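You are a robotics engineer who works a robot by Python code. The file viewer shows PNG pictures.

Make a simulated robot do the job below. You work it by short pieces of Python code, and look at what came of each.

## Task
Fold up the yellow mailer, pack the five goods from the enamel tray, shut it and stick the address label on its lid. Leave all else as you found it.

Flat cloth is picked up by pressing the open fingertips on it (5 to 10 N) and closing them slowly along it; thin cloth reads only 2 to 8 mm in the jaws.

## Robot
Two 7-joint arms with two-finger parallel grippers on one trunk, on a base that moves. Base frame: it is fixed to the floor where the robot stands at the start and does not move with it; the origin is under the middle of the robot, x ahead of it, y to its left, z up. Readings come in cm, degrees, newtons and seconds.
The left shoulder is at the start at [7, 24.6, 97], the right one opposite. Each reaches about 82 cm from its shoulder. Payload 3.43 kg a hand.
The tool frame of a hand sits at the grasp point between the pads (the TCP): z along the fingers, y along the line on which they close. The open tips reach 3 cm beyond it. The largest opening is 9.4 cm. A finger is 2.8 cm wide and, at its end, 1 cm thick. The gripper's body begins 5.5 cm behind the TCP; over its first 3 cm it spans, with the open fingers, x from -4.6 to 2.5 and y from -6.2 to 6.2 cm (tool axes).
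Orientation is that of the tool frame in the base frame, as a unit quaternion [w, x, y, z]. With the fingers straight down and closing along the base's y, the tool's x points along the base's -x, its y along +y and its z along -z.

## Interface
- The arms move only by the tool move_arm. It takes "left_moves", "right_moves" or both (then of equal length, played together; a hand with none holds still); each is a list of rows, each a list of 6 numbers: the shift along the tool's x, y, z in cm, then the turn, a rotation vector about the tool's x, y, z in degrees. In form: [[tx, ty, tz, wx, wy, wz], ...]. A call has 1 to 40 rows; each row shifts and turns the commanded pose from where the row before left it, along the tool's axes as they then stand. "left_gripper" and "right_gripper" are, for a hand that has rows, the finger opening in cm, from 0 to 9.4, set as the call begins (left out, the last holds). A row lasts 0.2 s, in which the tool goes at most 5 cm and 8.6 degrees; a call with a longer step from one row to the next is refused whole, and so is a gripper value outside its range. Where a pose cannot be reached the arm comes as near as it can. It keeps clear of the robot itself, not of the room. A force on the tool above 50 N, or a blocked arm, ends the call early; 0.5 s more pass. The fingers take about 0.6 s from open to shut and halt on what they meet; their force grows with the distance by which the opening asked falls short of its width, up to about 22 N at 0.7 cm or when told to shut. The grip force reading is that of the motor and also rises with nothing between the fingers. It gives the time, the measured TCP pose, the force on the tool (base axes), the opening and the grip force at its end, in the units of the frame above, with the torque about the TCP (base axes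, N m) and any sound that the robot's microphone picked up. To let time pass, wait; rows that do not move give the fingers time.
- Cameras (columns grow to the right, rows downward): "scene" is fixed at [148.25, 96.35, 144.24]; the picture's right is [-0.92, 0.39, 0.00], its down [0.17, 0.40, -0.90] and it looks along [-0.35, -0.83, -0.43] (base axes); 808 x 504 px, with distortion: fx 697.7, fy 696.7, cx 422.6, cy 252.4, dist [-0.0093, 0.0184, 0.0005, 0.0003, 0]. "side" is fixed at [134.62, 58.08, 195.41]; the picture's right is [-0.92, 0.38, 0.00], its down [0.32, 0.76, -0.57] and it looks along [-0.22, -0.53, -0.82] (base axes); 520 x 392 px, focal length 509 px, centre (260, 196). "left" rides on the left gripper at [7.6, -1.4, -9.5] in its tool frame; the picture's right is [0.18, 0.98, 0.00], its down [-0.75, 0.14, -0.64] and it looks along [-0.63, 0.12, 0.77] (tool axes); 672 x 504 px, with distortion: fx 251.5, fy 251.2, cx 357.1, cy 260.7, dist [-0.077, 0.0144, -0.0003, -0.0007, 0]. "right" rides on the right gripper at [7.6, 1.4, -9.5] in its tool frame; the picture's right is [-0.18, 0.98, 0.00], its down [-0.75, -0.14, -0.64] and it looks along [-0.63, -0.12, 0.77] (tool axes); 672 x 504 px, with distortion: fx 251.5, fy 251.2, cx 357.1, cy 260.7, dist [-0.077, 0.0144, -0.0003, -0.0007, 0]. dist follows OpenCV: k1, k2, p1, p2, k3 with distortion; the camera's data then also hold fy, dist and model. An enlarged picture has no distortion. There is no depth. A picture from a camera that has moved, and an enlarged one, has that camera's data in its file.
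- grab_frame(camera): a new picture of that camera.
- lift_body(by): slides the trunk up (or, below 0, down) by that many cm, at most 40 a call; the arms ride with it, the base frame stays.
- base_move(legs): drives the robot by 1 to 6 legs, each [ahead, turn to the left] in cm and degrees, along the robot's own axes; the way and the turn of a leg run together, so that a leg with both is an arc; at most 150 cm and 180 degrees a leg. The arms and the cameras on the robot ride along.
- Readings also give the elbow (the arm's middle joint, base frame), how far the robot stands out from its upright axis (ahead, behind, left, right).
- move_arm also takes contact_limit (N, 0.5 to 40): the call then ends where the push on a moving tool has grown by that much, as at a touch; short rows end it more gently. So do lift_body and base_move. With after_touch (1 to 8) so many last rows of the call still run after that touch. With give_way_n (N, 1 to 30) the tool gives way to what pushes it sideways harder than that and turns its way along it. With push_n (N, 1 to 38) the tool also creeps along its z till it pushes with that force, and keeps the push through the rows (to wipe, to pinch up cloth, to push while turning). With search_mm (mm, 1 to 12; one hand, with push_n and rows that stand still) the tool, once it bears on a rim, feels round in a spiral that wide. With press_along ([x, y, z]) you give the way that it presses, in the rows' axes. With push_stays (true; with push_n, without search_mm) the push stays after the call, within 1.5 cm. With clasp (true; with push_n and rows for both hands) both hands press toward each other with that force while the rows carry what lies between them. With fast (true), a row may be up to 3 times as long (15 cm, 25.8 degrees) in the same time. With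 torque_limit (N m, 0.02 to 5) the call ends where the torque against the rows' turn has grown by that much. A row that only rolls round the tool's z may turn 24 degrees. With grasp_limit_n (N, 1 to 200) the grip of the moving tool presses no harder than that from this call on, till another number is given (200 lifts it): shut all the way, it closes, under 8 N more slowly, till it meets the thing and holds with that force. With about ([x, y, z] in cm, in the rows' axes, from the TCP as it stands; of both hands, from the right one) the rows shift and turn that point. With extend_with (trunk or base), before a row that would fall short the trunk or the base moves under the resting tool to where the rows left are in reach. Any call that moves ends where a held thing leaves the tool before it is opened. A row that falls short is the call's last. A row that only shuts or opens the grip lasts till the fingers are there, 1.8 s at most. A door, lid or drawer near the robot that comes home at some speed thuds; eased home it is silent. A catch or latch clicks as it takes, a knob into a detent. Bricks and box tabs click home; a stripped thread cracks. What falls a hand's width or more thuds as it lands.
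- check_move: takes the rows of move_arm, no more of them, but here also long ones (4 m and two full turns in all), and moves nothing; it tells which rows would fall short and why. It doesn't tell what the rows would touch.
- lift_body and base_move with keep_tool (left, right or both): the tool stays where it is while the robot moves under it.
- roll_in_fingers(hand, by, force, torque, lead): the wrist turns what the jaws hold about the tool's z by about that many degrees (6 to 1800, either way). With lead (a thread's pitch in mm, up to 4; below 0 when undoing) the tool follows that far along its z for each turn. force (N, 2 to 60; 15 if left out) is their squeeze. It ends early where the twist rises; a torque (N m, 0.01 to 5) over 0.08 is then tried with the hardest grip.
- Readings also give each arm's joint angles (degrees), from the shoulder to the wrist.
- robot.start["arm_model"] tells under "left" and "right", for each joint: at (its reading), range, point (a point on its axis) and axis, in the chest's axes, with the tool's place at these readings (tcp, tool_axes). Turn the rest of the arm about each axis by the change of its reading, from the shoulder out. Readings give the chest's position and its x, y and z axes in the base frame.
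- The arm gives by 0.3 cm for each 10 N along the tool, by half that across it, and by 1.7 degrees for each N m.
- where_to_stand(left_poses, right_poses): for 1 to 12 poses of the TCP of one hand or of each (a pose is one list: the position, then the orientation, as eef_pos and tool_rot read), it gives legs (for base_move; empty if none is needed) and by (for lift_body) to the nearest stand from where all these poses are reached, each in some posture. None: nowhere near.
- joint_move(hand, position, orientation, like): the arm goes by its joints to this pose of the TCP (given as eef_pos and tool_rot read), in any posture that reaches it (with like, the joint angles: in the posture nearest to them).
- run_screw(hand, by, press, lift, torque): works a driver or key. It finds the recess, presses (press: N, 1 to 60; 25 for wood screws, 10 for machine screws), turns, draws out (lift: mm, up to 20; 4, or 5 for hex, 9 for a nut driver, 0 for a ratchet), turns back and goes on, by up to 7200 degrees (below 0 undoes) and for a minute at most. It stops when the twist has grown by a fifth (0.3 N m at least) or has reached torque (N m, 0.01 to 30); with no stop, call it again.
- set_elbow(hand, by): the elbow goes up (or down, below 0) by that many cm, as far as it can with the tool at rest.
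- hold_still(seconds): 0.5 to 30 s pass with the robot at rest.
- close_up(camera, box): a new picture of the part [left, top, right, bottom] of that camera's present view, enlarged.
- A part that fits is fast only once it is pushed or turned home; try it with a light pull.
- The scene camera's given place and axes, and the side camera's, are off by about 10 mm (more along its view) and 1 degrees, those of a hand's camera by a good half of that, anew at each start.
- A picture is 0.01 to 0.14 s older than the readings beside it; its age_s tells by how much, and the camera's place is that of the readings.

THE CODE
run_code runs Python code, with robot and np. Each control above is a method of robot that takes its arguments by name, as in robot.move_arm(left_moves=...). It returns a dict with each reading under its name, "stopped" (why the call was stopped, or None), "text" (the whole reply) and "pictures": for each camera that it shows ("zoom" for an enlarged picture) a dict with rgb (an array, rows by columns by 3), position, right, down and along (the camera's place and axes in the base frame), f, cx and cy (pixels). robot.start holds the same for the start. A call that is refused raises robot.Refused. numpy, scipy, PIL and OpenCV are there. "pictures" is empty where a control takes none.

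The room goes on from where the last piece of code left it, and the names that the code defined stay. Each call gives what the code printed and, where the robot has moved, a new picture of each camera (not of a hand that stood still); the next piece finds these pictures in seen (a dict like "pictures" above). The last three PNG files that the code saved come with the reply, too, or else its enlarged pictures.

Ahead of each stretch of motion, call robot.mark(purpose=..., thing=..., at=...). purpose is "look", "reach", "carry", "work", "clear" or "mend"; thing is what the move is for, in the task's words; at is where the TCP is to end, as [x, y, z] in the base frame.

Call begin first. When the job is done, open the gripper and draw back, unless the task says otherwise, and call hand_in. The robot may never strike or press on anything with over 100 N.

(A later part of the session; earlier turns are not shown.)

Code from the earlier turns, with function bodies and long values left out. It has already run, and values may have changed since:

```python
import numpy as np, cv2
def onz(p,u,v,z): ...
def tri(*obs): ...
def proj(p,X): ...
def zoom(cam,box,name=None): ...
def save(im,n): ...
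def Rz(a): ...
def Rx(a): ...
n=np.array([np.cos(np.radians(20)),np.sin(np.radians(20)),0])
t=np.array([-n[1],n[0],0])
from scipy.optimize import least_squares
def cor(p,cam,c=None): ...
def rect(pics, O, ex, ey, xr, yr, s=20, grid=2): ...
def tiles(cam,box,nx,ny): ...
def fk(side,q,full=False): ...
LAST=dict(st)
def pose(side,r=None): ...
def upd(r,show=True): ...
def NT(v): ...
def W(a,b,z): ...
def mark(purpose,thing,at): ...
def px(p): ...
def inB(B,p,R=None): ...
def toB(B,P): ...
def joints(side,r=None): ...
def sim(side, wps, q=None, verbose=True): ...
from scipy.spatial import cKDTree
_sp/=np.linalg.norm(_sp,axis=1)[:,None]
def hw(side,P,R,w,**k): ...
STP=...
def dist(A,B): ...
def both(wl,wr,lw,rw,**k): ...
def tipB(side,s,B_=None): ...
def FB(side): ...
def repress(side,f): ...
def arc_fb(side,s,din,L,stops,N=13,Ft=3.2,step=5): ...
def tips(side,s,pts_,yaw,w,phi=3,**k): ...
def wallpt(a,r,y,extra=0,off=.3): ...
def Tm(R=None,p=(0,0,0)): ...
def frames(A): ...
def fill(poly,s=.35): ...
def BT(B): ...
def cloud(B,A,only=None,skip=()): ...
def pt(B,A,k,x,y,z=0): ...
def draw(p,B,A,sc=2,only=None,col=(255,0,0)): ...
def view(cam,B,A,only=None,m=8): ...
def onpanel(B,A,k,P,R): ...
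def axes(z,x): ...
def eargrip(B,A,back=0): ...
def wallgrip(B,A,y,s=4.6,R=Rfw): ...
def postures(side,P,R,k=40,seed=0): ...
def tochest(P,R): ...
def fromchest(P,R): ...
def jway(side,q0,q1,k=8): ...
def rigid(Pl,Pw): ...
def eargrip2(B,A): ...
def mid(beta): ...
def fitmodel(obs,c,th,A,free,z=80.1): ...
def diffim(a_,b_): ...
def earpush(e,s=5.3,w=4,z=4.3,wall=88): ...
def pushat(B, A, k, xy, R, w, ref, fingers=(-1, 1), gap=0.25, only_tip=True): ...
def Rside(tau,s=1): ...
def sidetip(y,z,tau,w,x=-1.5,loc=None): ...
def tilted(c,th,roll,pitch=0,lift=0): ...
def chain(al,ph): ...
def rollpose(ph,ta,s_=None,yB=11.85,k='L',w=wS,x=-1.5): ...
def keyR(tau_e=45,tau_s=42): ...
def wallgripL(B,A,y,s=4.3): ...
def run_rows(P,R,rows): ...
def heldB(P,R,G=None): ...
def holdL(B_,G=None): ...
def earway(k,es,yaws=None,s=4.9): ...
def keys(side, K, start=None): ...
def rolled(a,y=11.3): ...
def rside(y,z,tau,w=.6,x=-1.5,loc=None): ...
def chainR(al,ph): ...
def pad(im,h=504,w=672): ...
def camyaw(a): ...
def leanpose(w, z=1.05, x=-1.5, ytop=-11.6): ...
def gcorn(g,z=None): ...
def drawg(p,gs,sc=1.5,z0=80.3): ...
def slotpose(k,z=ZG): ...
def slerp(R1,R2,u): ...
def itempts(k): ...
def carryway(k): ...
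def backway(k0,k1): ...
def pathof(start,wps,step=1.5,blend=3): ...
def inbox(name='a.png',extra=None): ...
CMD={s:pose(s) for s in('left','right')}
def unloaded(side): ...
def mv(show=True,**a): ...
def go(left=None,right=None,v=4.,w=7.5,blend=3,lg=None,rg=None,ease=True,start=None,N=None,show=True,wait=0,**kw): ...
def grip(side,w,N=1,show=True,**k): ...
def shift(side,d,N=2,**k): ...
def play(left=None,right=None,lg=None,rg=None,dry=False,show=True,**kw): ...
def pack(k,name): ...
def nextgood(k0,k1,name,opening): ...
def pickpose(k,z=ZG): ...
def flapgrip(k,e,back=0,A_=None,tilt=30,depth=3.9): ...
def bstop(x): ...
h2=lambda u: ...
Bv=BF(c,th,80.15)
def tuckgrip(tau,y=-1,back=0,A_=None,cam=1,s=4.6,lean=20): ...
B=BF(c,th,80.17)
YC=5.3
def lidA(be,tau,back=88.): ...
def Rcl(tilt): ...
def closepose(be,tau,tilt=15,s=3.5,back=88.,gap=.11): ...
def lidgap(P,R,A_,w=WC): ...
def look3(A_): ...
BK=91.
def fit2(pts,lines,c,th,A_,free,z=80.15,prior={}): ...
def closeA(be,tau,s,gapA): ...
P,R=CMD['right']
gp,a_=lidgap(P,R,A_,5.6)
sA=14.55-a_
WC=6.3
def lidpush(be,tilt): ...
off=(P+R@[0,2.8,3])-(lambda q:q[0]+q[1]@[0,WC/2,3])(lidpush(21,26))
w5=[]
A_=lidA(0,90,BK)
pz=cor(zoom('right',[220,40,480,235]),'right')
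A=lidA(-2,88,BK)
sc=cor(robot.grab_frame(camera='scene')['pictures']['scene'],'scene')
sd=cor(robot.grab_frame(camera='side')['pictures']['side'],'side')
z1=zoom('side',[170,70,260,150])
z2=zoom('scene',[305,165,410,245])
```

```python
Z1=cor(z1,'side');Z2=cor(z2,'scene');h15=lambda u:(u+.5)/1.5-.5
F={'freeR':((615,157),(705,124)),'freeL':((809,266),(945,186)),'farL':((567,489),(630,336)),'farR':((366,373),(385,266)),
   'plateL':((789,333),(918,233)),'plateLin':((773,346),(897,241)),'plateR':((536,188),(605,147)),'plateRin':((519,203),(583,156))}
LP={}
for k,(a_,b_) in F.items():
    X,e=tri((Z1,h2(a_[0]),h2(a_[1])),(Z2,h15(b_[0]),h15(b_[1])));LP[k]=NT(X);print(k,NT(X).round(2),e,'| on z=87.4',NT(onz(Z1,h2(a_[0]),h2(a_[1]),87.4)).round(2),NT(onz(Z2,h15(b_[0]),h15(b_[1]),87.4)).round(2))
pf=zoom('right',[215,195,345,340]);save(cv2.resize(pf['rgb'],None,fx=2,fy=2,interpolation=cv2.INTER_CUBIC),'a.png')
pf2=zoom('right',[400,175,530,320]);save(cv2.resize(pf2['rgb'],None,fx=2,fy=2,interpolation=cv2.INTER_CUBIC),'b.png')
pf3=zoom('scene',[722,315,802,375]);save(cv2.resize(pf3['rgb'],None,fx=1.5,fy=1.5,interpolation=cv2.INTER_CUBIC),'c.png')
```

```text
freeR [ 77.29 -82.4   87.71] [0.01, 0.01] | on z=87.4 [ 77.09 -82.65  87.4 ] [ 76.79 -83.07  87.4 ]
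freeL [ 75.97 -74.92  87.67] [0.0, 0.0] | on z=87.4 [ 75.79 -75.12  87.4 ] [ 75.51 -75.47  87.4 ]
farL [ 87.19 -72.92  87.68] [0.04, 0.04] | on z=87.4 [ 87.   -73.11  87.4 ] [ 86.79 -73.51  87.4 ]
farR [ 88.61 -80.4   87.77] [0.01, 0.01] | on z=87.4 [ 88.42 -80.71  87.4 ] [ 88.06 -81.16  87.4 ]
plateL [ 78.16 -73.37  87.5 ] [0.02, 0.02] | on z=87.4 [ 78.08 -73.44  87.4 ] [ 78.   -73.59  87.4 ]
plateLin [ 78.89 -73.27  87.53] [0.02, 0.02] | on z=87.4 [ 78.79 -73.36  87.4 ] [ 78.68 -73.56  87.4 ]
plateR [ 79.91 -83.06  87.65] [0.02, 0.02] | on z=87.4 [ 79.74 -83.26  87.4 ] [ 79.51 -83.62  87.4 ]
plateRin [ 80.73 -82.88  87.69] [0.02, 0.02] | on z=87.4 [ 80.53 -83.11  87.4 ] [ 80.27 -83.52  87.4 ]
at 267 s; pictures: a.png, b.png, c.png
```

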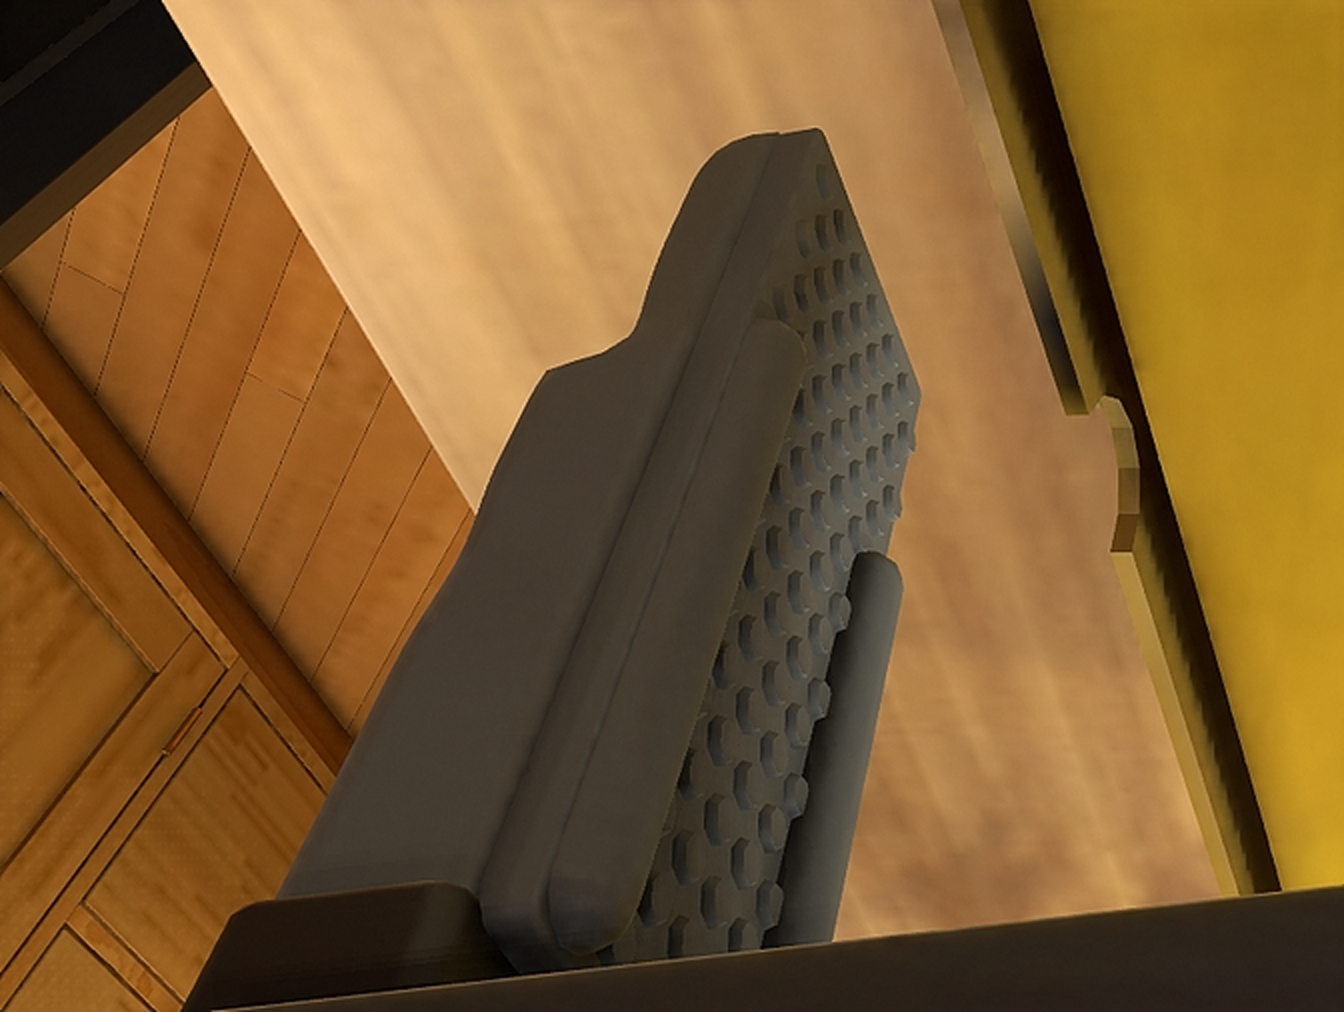

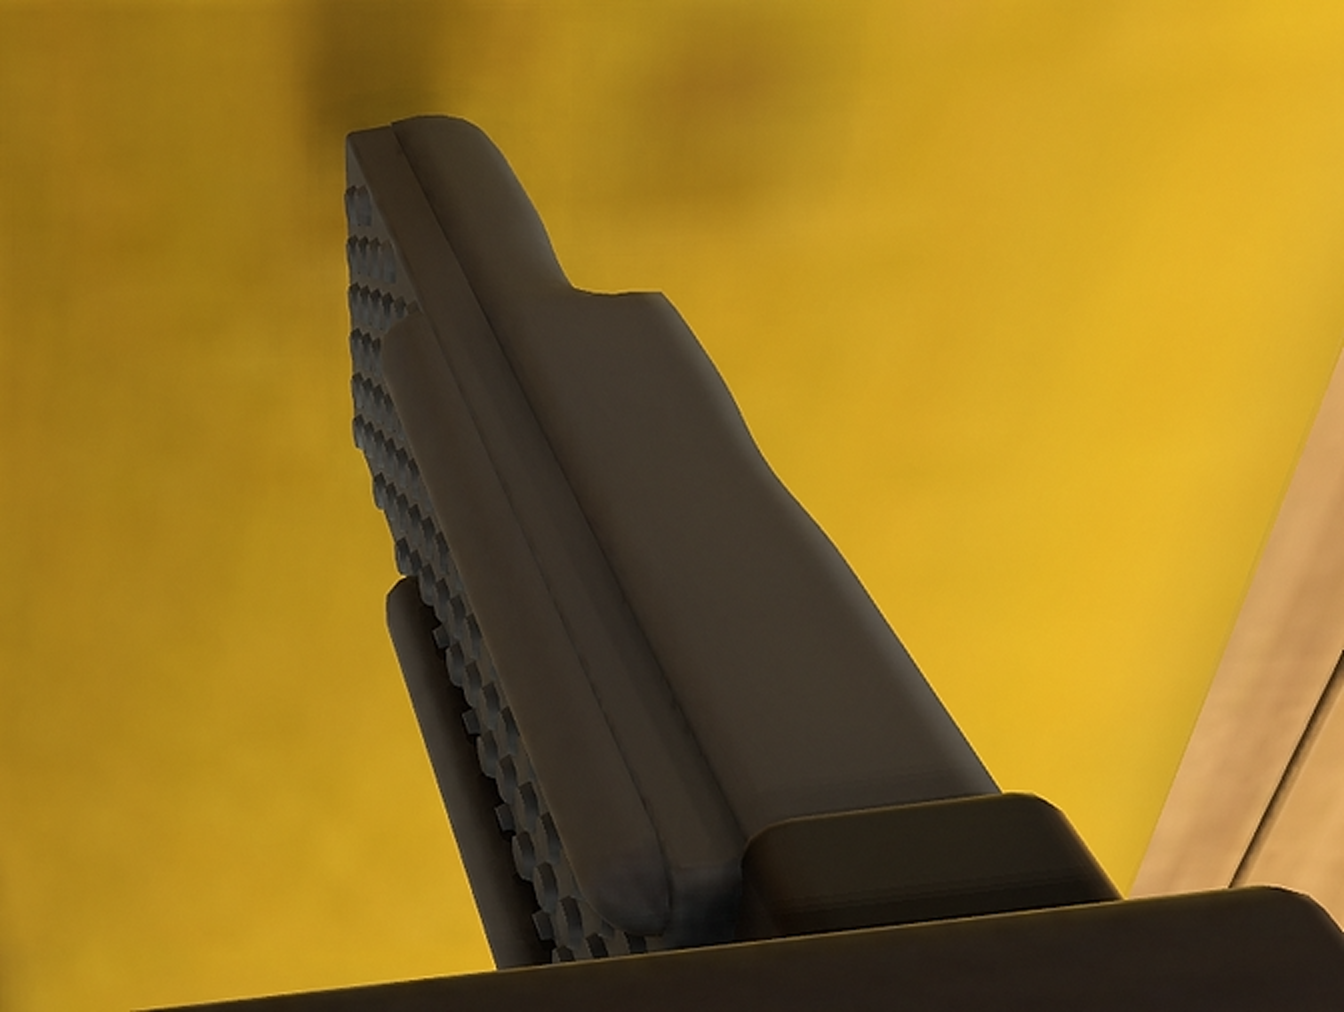

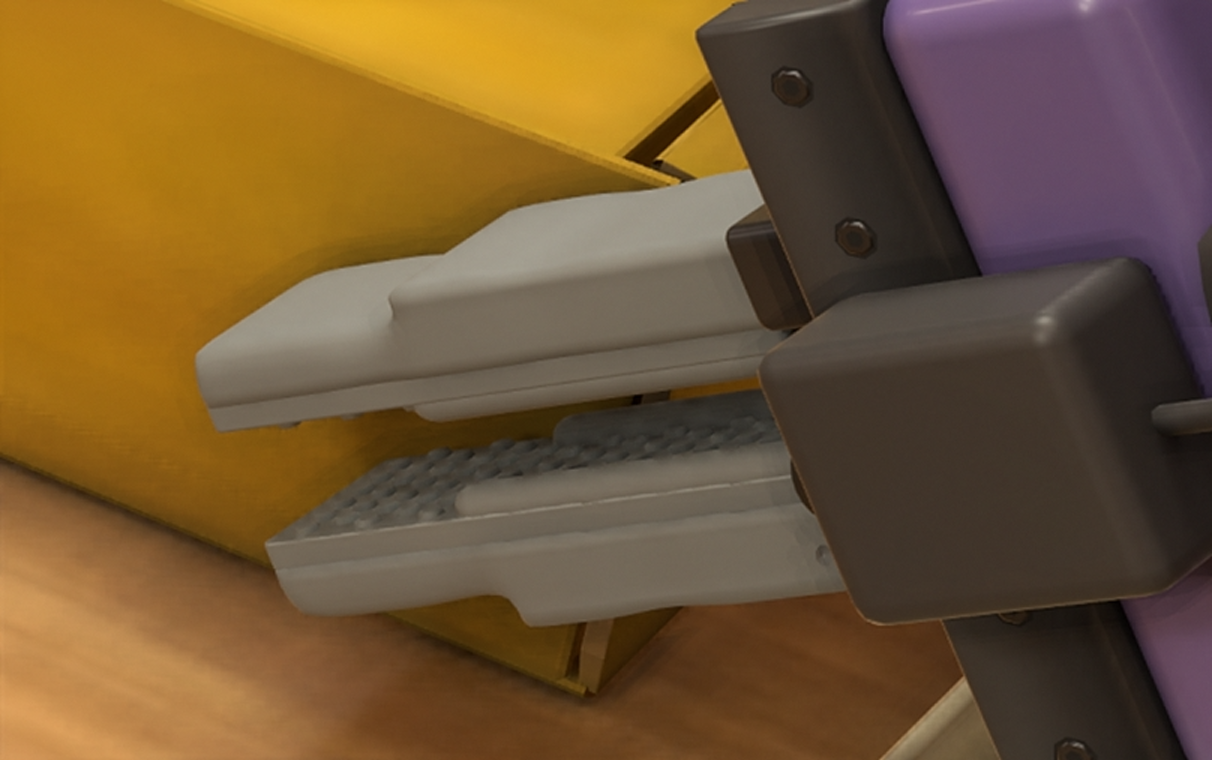

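```python
LO=W(*(LP['freeR'][:2]+LP['freeL'][:2])/2,87.68);aL=10.1
def LF(O,a): return O,Rz(20+a)     # label frame: x along the label from its free edge, y left, z up
def labelgrip(Lf,phi=72,roll=1,D=2.15,v_rib=-1.9):
    # leading tip corner at depth D; start of the leading rib at v_rib
    f=np.radians(phi);d=np.array([np.cos(f),np.sin(f),0]);lead=np.array([np.sin(f),-np.cos(f),0]);R=axes(d,-lead*roll)
    tip_lead=np.array([D,0,0]);rib=tip_lead-.25*lead-2.75*d;tip_lead[1]+=v_rib-rib[1]
    return inB(Lf,tip_lead-1.4*lead-3*d,R)
Ld=LF(LO,aL)
def atbase(nb,tb,hd,zc):
    L_=dict(LAST);Rr=Rz(20+hd);L_['chest axes']=Rr.T.tolist();L_['chest position']=list(W(nb,tb,zc));return L_
def with_base(L_,f):
    global LAST
    keep=LAST;LAST=L_
    try:return f()
    finally:LAST=keep
# placing: label centred in depth, 2 cm right of the middle, left edge down first
def placeF(gam,h=0,dx=0):
    T=BT(B)@Tm(p=(-5.7+dx,-2+3.8,6.95+h))@Tm(Rx(-gam))@Tm(p=(0,-3.8,0));return T[:3,3],T[:3,:3]
for roll in(1,-1):
    Pg_,Rg_=labelgrip(Ld,roll=roll);print('roll',roll,NT(Pg_).round(1),'y',NT(Rg_[:,1]).round(2),'x',NT(Rg_[:,0]).round(2))
    for nb,tb,zc in((18,-55,112),):
        print('  pick',[np.round(q).astype(int).tolist() for q in with_base(atbase(nb,tb,0,zc),lambda:postures('right',Pg_,Rg_,k=25))][::2])
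    Pp,Rp=labelgrip(placeF(25),roll=roll);h=hw('right',Pp,Rp,.5);hb=np.array([toB(B,x) for x in h]);over=(np.abs(hb[:,0])<7.9)&(np.abs(hb[:,1])<11.7)
    print('  place',NT(Pp).round(1),'lowest over box',hb[over][:,2].min().round(2),'stand',round(dist(h,STP),1),[np.round(q).astype(int).tolist() for q in with_base(atbase(18.4,-3.4,0,116),lambda:postures('right',Pp,Rp,k=25))][::2])
```

```text
roll 1 [ 76.8 -80.4  87.7] y [0. 0. 1.] x [-0.99  0.14  0.  ]
  pick [[43, -1, -133, 54, -50, -162, 68], [43, -1, -133, 54, -50, -162, 68], [95, 23, 0, 54, 119, -121, -9], [94, 27, 8, 54, 108, -116, -11], [90, 37, 29, 54, 83, -105, -12], [83, 44, 50, 54, 62, -98, -9], [75, 47, 67, 54, 48, -94, -5], [68, 48, 81, 54, 162, 93, 123]]
  place [63.  -4.7 89.5] lowest over box 6.79 stand 5.7 [[125, -13, 6, 118, 142, -76, -69], [102, 40, 42, 118, 106, -20, -111], [80, 51, 67, 118, 162, -1, 170], [80, 51, 67, 118, 162, -1, 170], [102, 41, 42, 118, -84, 19, 59], [82, 51, 65, 118, -50, 2, 21], [81, 51, 66, 118, -40, 2, 11], [78, 52, 69, 118, 36, 2, -66]]
roll -1 [ 76.8 -80.4  87.7] y [ 0.  0. -1.] x [ 0.99 -0.14  0.  ]
  pick [[95, 25, 4, 54, 114, -119, 170], [94, 29, 12, 54, 102, -113, 169], [93, 32, 17, 54, 97, -110, 168], [92, 35, 24, 54, 88, -107, 168], [39, 4, -145, 54, 12, 147, -61], [90, 6, -31, 54, -130, 150, -111], [93, 13, -16, 54, -135, 135, -101]]
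  place [63.  -4.7 89.5] lowest over box 6.79 stand 5.7 [[125, -8, 8, 118, 138, -72, 107], [122, 5, 14, 118, 128, -59, 97], [114, 26, 27, 118, 114, -37, 82], [80, 51, 67, 118, 162, -1, -10], [125, -9, 8, 118, -82, 73, -112], [104, 39, 40, 118, -85, 21, -121], [80, 51, 67, 118, -19, 1, 170]]
at 267 s; pictures: none, as the robot has not moved
```

```python
PL,RL=CMD['left'];PR,RR=CMD['right']
TL=(W(56,19,114),camyaw(180));TRr=(W(57,-25,114),camyaw(120))
wl=[(PL+B[1]@[1.2,.5,.5],RL),(PL+B[1]@[1.5,4,7],slerp(RL,TL[1],.15)),(W(68,17,103),slerp(RL,TL[1],.65)),TL]
wr=[(PR+[0,0,4],RR),(W(61,-9,106),slerp(RR,TRr[1],.5)),TRr]
ql=sim('left',wl);qr=sim('right',wr)
a1,ps1=both(wl,wr,1.2,3)
clB=cKDTree(cloud(B,A));print([round(dist(hw('left',p,r_,1.2),clB),1) for p,r_ in ps1['left']][:6])
def armpts(side,q,w=3):
    P,R,ps,ax=fk(side,q,True);o=[hw(side,P,R,w)]
    for a_,b_,r_ in((ps[1],ps[3],5.2),(ps[3],ps[5],4.6)):
        o+=[_sp[::3]*r_+a_+(b_-a_)*u for u in np.linspace(0,1,8)]
    return np.vstack(o)
def route(legs,x=(18.93,-3.57,-.3)):
    nb,tb,hd=x;o=[]
    for d,a_ in legs:
        for i in range(12):
            h_=np.radians(hd+a_/24);nb+=d/12*np.cos(h_);tb+=d/12*np.sin(h_);hd+=a_/12;o.append((nb,tb,hd))
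    return np.array(o)
print(NT([*LAST['robot x, y, heading'][:2],0]))
legs=[[-12,-10],[6,-80],[38,0],[8,60],[5,30]]
rt=route(legs);print(rt[11::12].round(1))
AP=np.vstack([armpts('left',ql[-1]),armpts('right',qr[-1])])
print([round(dist(AP@Rz(20+hd).T+W(nb,tb,120.5),STP),1) for nb,tb,hd in rt[::3]])
```

```text
sim l [68, 28, 85, 45, -11, -77, 8] err 0.0 elbow [ 51.  32. 110.] wrist [80. 25. 96.]
  sim l [79, 37, 80, 59, -18, -76, 20] err 0.0 elbow [ 50.  36. 115.] wrist [ 80.  27. 105.]
  sim l [112, 58, 65, 105, -42, -81, 62] err 0.0 elbow [ 43.  44. 126.] wrist [ 68.  23. 121.]
  sim l [139, 64, 61, 128, -28, -111, 95] err 0.0 elbow [ 36.  46. 131.] wrist [ 56.  19. 133.]
  sim r [96, 3, 76, 79, 76, 95, -46] err 0.0 elbow [ 55. -27. 123.] wrist [ 66.   4. 116.]
  sim r [110, 30, 76, 108, 78, 100, -62] err 0.0 elbow [ 51. -40. 129.] wrist [ 62.  -9. 125.]
  sim r [129, 63, 71, 126, 75, 115, -98] err 0.0 elbow [ 38. -53. 130.] wrist [ 57. -25. 133.]
rows 12 hand-hand 9.5 stand 11.7
[1.1, 1.4, 3.1, 5.7, 8.4, 11.2]
[18.93 -3.57  0.  ]
[[  7.   -2.5 -10.3]
 [ 10.5  -6.7 -90.3]
 [ 10.3 -44.7 -90.3]
 [ 14.1 -51.4 -30.3]
 [ 18.9 -52.7  -0.3]]
[12.0, 14.7, 18.0, 21.3, 25.6, 26.3, 18.5, 22.9, 21.1, 20.4, 19.8, 19.2, 18.6, 14.9, 9.2, 7.0, 7.0, 7.5, 8.7, 7.6]
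at 267 s; pictures: none, as the robot has not moved
```

```python
legs=[[-11,-8],[3,-82],[47,0],[7,90],[3,0]]
rt=route(legs);print(rt[11::12].round(1),min(round(dist(AP@Rz(20+hd).T+W(nb,tb,120.5),STP),1) for nb,tb,hd in rt))
mark('clear','mailer',TRr[0])
go(left=wl,right=wr,lg=.6,rg=2.4,show=True)
boxshot=[view('side',Bv,A,m=8),view('scene',Bv,A,m=8)]
save(draw(boxshot[0],Bv,A,sc=2,only=['lid','front','s1L','s1R','base']),'a.png');save(draw(boxshot[1],Bv,A,sc=1.5,only=['lid','front','s1L','s1R','base']),'b.png')
```

```text
[[  8.   -2.7  -8.3]
 [  9.8  -4.8 -90.3]
 [  9.5 -51.8 -90.3]
 [ 14.  -56.3  -0.3]
 [ 17.  -56.3  -0.3]] 7.2
t 270.1 stopped: None
  L NT [ 55.76  18.95 113.79] F [-0.1  -0.28 -1.  ] w 0.72 g 0.0 q [139, 65, 61, 129, -29, -110, 95]
  R NT [ 56.99 -24.93 113.95] F [ 0.21 -0.29  0.8 ] w 2.36 g 0.0 q [129, 63, 71, 126, 75, 115, -97]
at 270 s; pictures: scene, right, left, side, a.png, b.png
```

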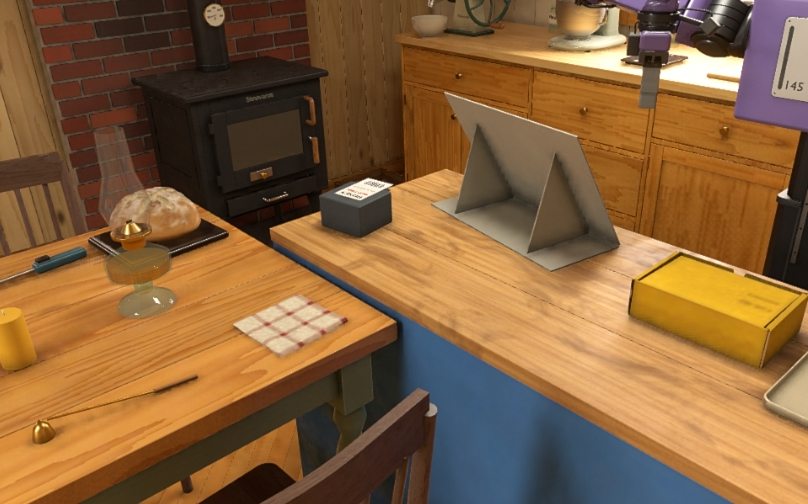

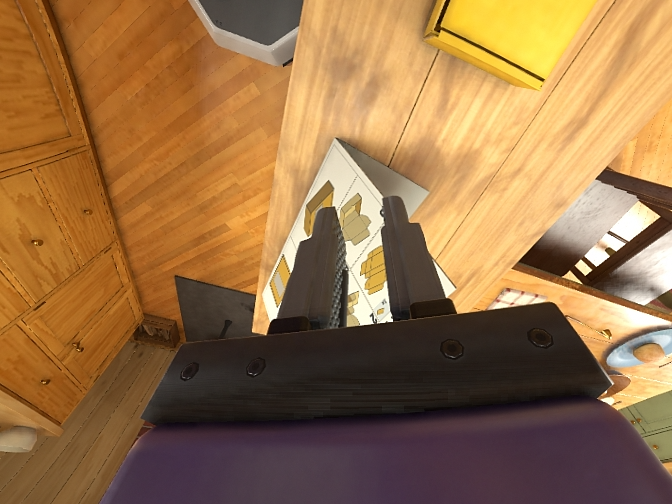

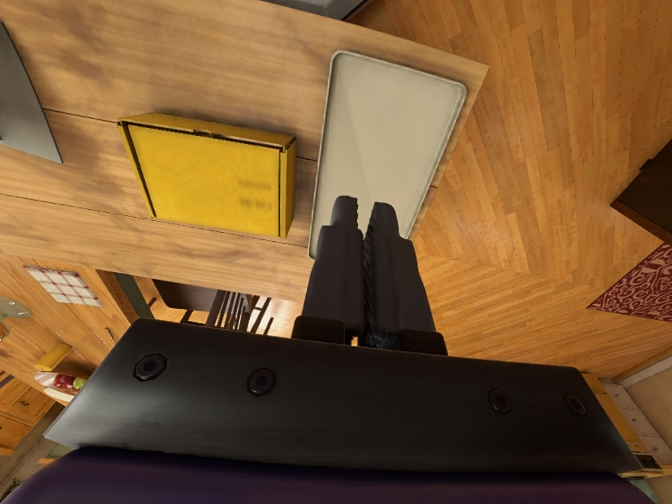

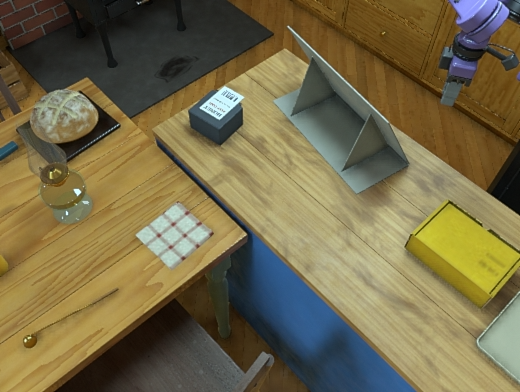

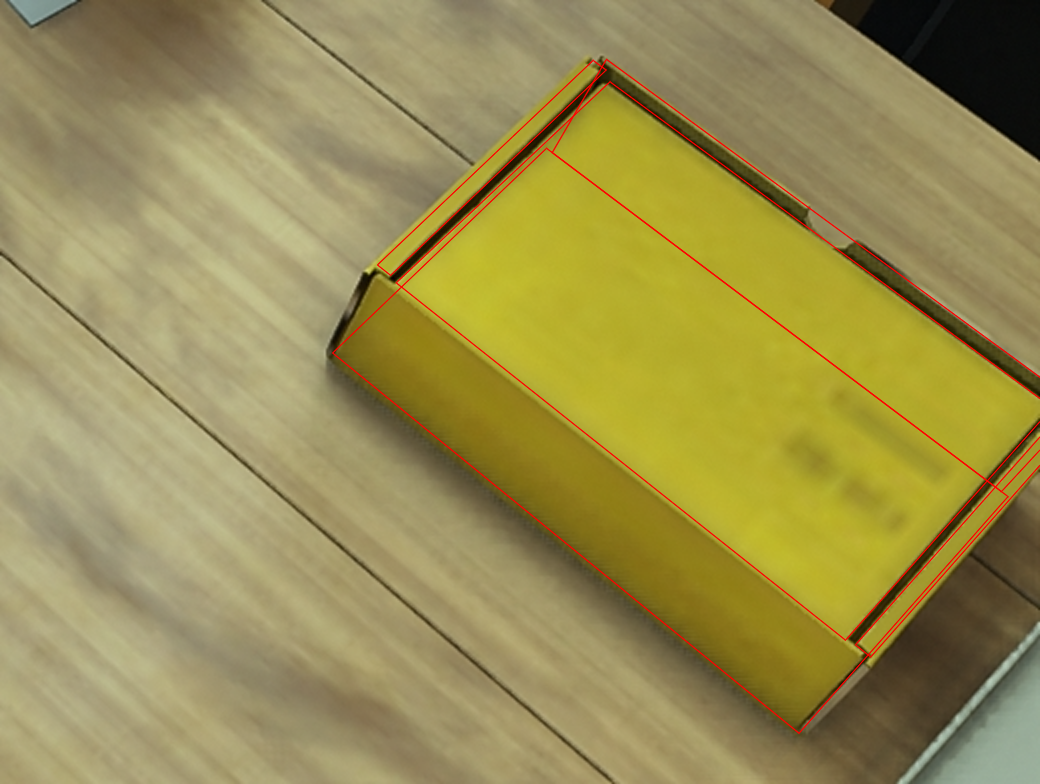

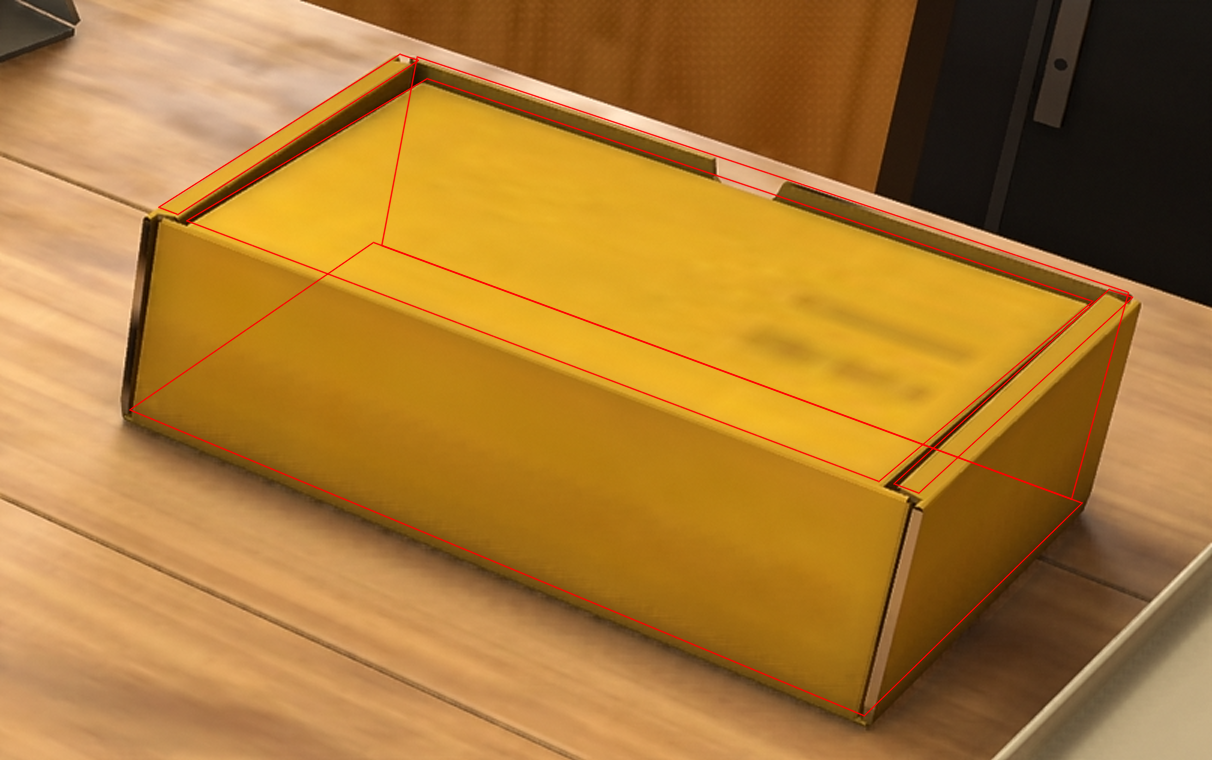

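```python
legs=[[-11,-8],[3,-82],[49,0],[7,90],[3,0]]
mark('reach','address label',labelgrip(Ld)[0])
r=upd(robot.base_move(legs=legs));print(LAST['robot x, y, heading'],NT([*LAST['robot x, y, heading'][:2],0]),LAST['chest position'])
CMD={s:pose(s) for s in('left','right')}
```

```text
t 282.4 stopped: None
  L NT [ 53.28 -35.81 113.9 ] F [-1.08 -0.03 -0.2 ] w 0.72 g 0.0 q [139, 65, 61, 129, -29, -110, 95]
  R NT [ 53.72 -79.9  114.02] F [-0.67 -0.08  0.  ] w 2.36 g 0.2 q [129, 63, 71, 126, 75, 115, -97]
[34.56, -48.15, 19.0] [ 16.01 -57.07   0.  ] [34.58, -48.75, 120.74]
at 282 s; pictures: scene, right, left, side
```

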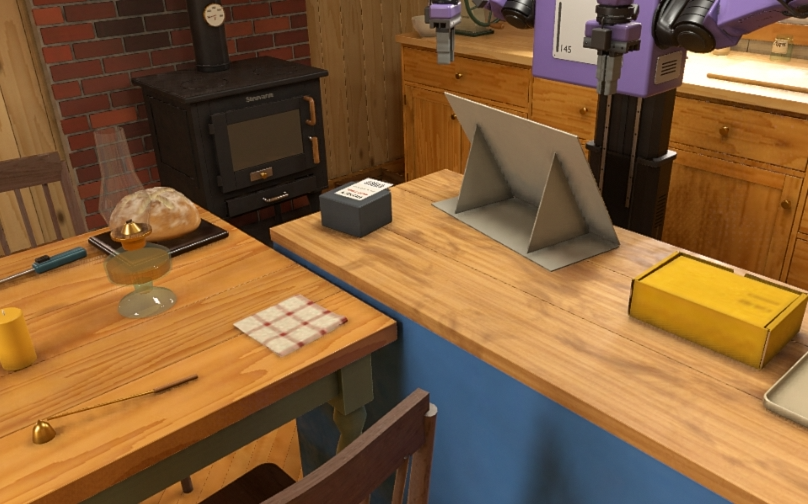

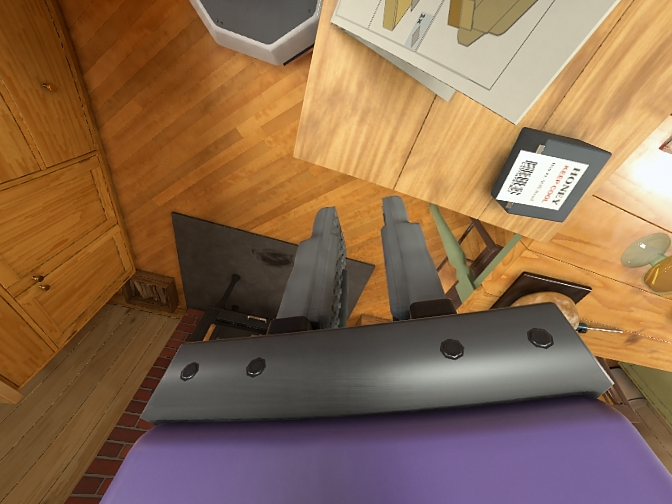

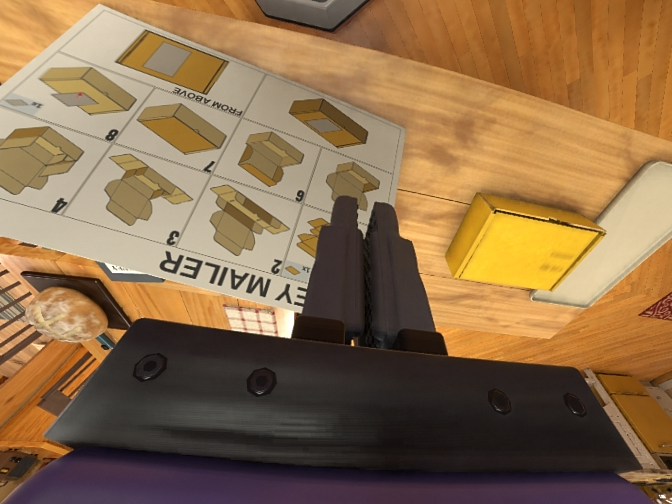

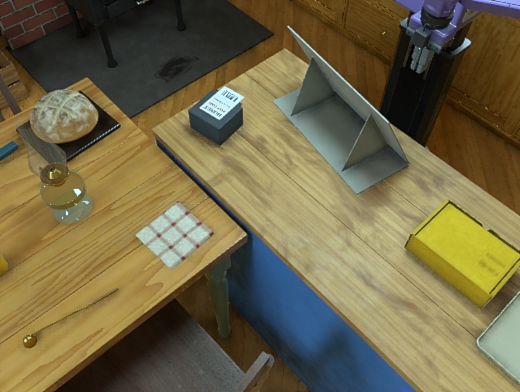

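```python
ps_=tiles('left',[0,20,260,150],1,1)[0]
p0=W(54.1,-28.7,80.1);ptop=W(68.7,-31.2,106.4);pr_=W(61.3,-72.5,106.4)
ex=(ptop-p0)/np.linalg.norm(ptop-p0);ey=(ptop-pr_)/np.linalg.norm(ptop-pr_)
save(rect([ps_],p0,ex,ey,(0,19),(-44,-16),s=45,grid=0),'a.png')
Z3=cor(zoom('right',[480,115,625,235]),'right')
def lcorn(Lf,L=11.4,Wd=7.6): return np.array([inB(Lf,q) for q in([0,-Wd/2,0],[0,Wd/2,0],[L,Wd/2,0],[L,-Wd/2,0])])
def drawl(p,Lf,sc=2,plate=True):
    im=cv2.resize(p['rgb'],None,fx=sc,fy=sc,interpolation=cv2.INTER_CUBIC);C=lcorn(Lf);segs=[(C[i],C[i-1]) for i in range(4)]
    if plate:segs.append((inB(Lf,[2.45,-4.95,-.05]),inB(Lf,[2.45,4.95,-.05])))
    for a_,b_ in segs:
        q=np.linspace(a_,b_,10);q=q[((q-p['position'])@p['along'])>2]
        if len(q)>1:uv=(proj(p,q)+.5)*sc-.5;cv2.polylines(im,[np.round(uv*16).astype(np.int32)],False,(255,0,0),1,cv2.LINE_AA,4)
    return im
save(drawl(Z3,Ld),'b.png')
```

```text
at 282 s; pictures: a.png, b.png
```

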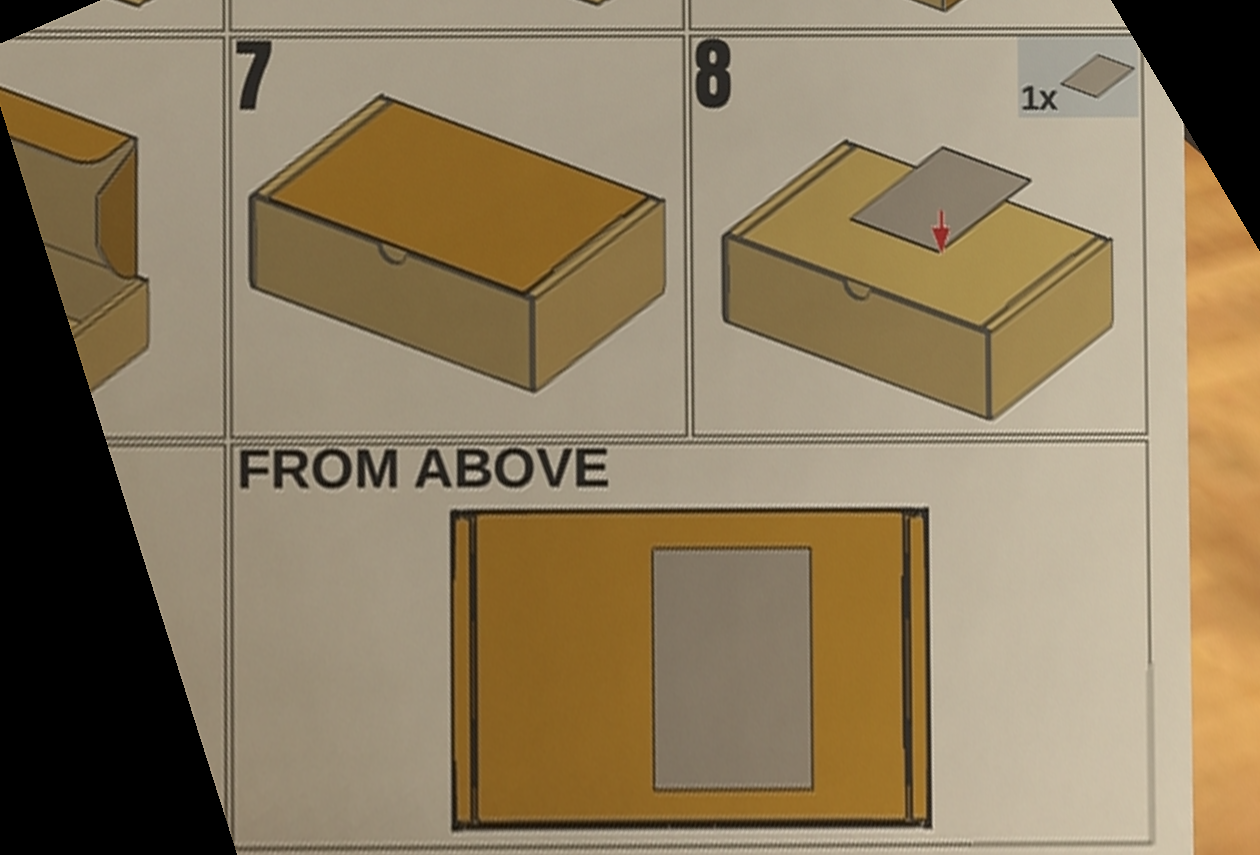

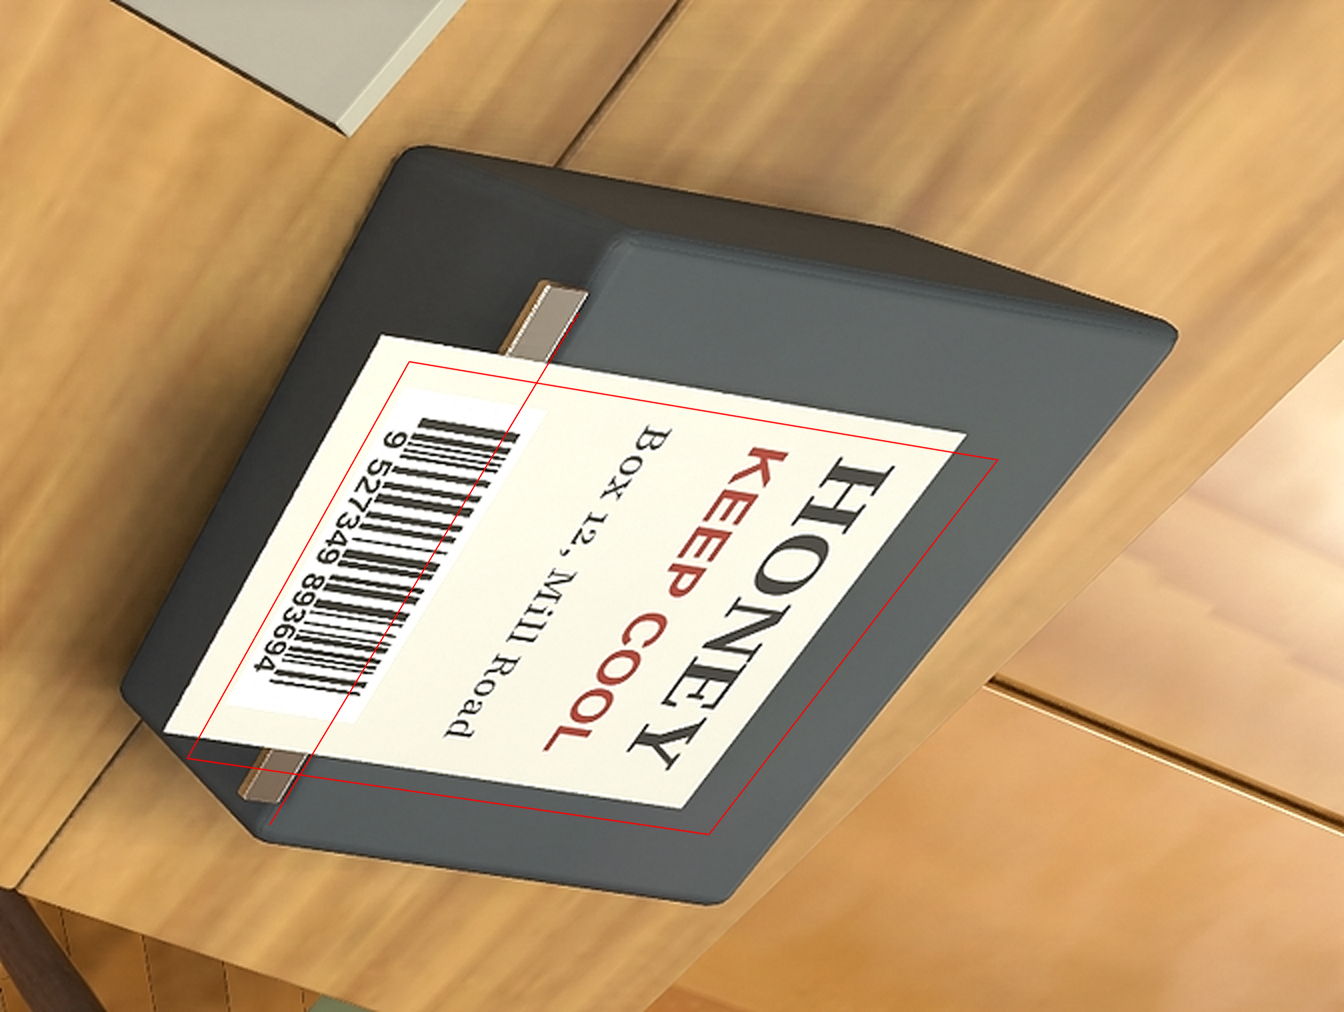

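```python
F3={'freeR':(163,733),'freeL':(381,334),'farL':(967,433),'farR':(684,808),'plateL':(551,285),'plateLin':(588,292),'plateR':(249,798),'plateRin':(279,802)}
X3={}
for k,(u,v) in F3.items():
    a_,b_=F[k];X,e=tri((Z1,h2(a_[0]),h2(a_[1])),(Z2,h15(b_[0]),h15(b_[1])),(Z3,h2(u),h2(v)));X3[k]=NT(X);print(k,NT(X).round(2),e)
# label pose from the right camera alone (known size, level)
def fitlabel(p,uv,x0,idx=None):
    def res(x):
        C=lcorn(LF(W(*x[:3]),x[3]));C=C if idx is None else C[idx];return (proj(p,C)-np.array(uv)).ravel()
    s=least_squares(res,x0);return s.x,np.abs(s.fun).max()
print(fitlabel(Z3,[[h2(v) for v in F3[k]] for k in('freeR','freeL','farL','farR')],[76.6,-78.6,87.5,10]))
print('block foot',NT(onz(Z3,h2(408),h2(148),80.07)),NT(onz(Z3,h2(122),h2(692),80.07)))
print(joints('right')[0])
```

```text
freeR [ 77.02 -82.49  87.42] [0.16, 0.25, 0.39]
freeL [ 75.69 -75.    87.41] [0.16, 0.23, 0.38]
farL [ 86.93 -73.    87.4 ] [0.13, 0.27, 0.38]
farR [ 88.33 -80.51  87.41] [0.2, 0.28, 0.45]
plateL [ 77.93 -73.4   87.3 ] [0.14, 0.21, 0.34]
plateLin [ 78.64 -73.31  87.31] [0.15, 0.24, 0.37]
plateR [ 79.66 -83.14  87.38] [0.14, 0.25, 0.38]
plateRin [ 80.4  -83.05  87.32] [0.15, 0.29, 0.42]
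(array([ 76.18, -78.48,  87.2 ,  10.13]), np.float64(0.37615411842773483))
block foot [ 78.34 -72.08  80.07] [ 80.34 -83.51  80.07]
[ 22.53 -75.45 120.76]
at 282 s; pictures: none, as the robot has not moved
```

```python
Ld=LF(W(76.3,-78.6,87.3),10.1)
ims=[]
for cam in('side','scene','right'):
    p0=cor(robot.grab_frame(camera=cam)['pictures'][cam],cam)
    pts=np.array([inB(Ld,[x,y,z]) for x in(-6,22) for y in(-12,12) for z in(-7,8)])
    uv=proj(p0,pts);hh,ww=p0['rgb'].shape[:2]
    lo=np.maximum(uv.min(0),0);hi=np.minimum(uv.max(0),[ww,hh]);print(cam,lo,hi)
    z=cor(zoom(cam,[lo[0],lo[1],hi[0],hi[1]]),cam)
    save(drawl(z,Ld,sc=1.5),{'side':'a.png','scene':'b.png','right':'c.png'}[cam])
```

```text
side [149.82  43.74] [280.65 172.54]
scene [270.7  134.43] [439.49 258.35]
right [432.79  70.36] [672.   287.65]
at 282 s; pictures: a.png, b.png, c.png
```

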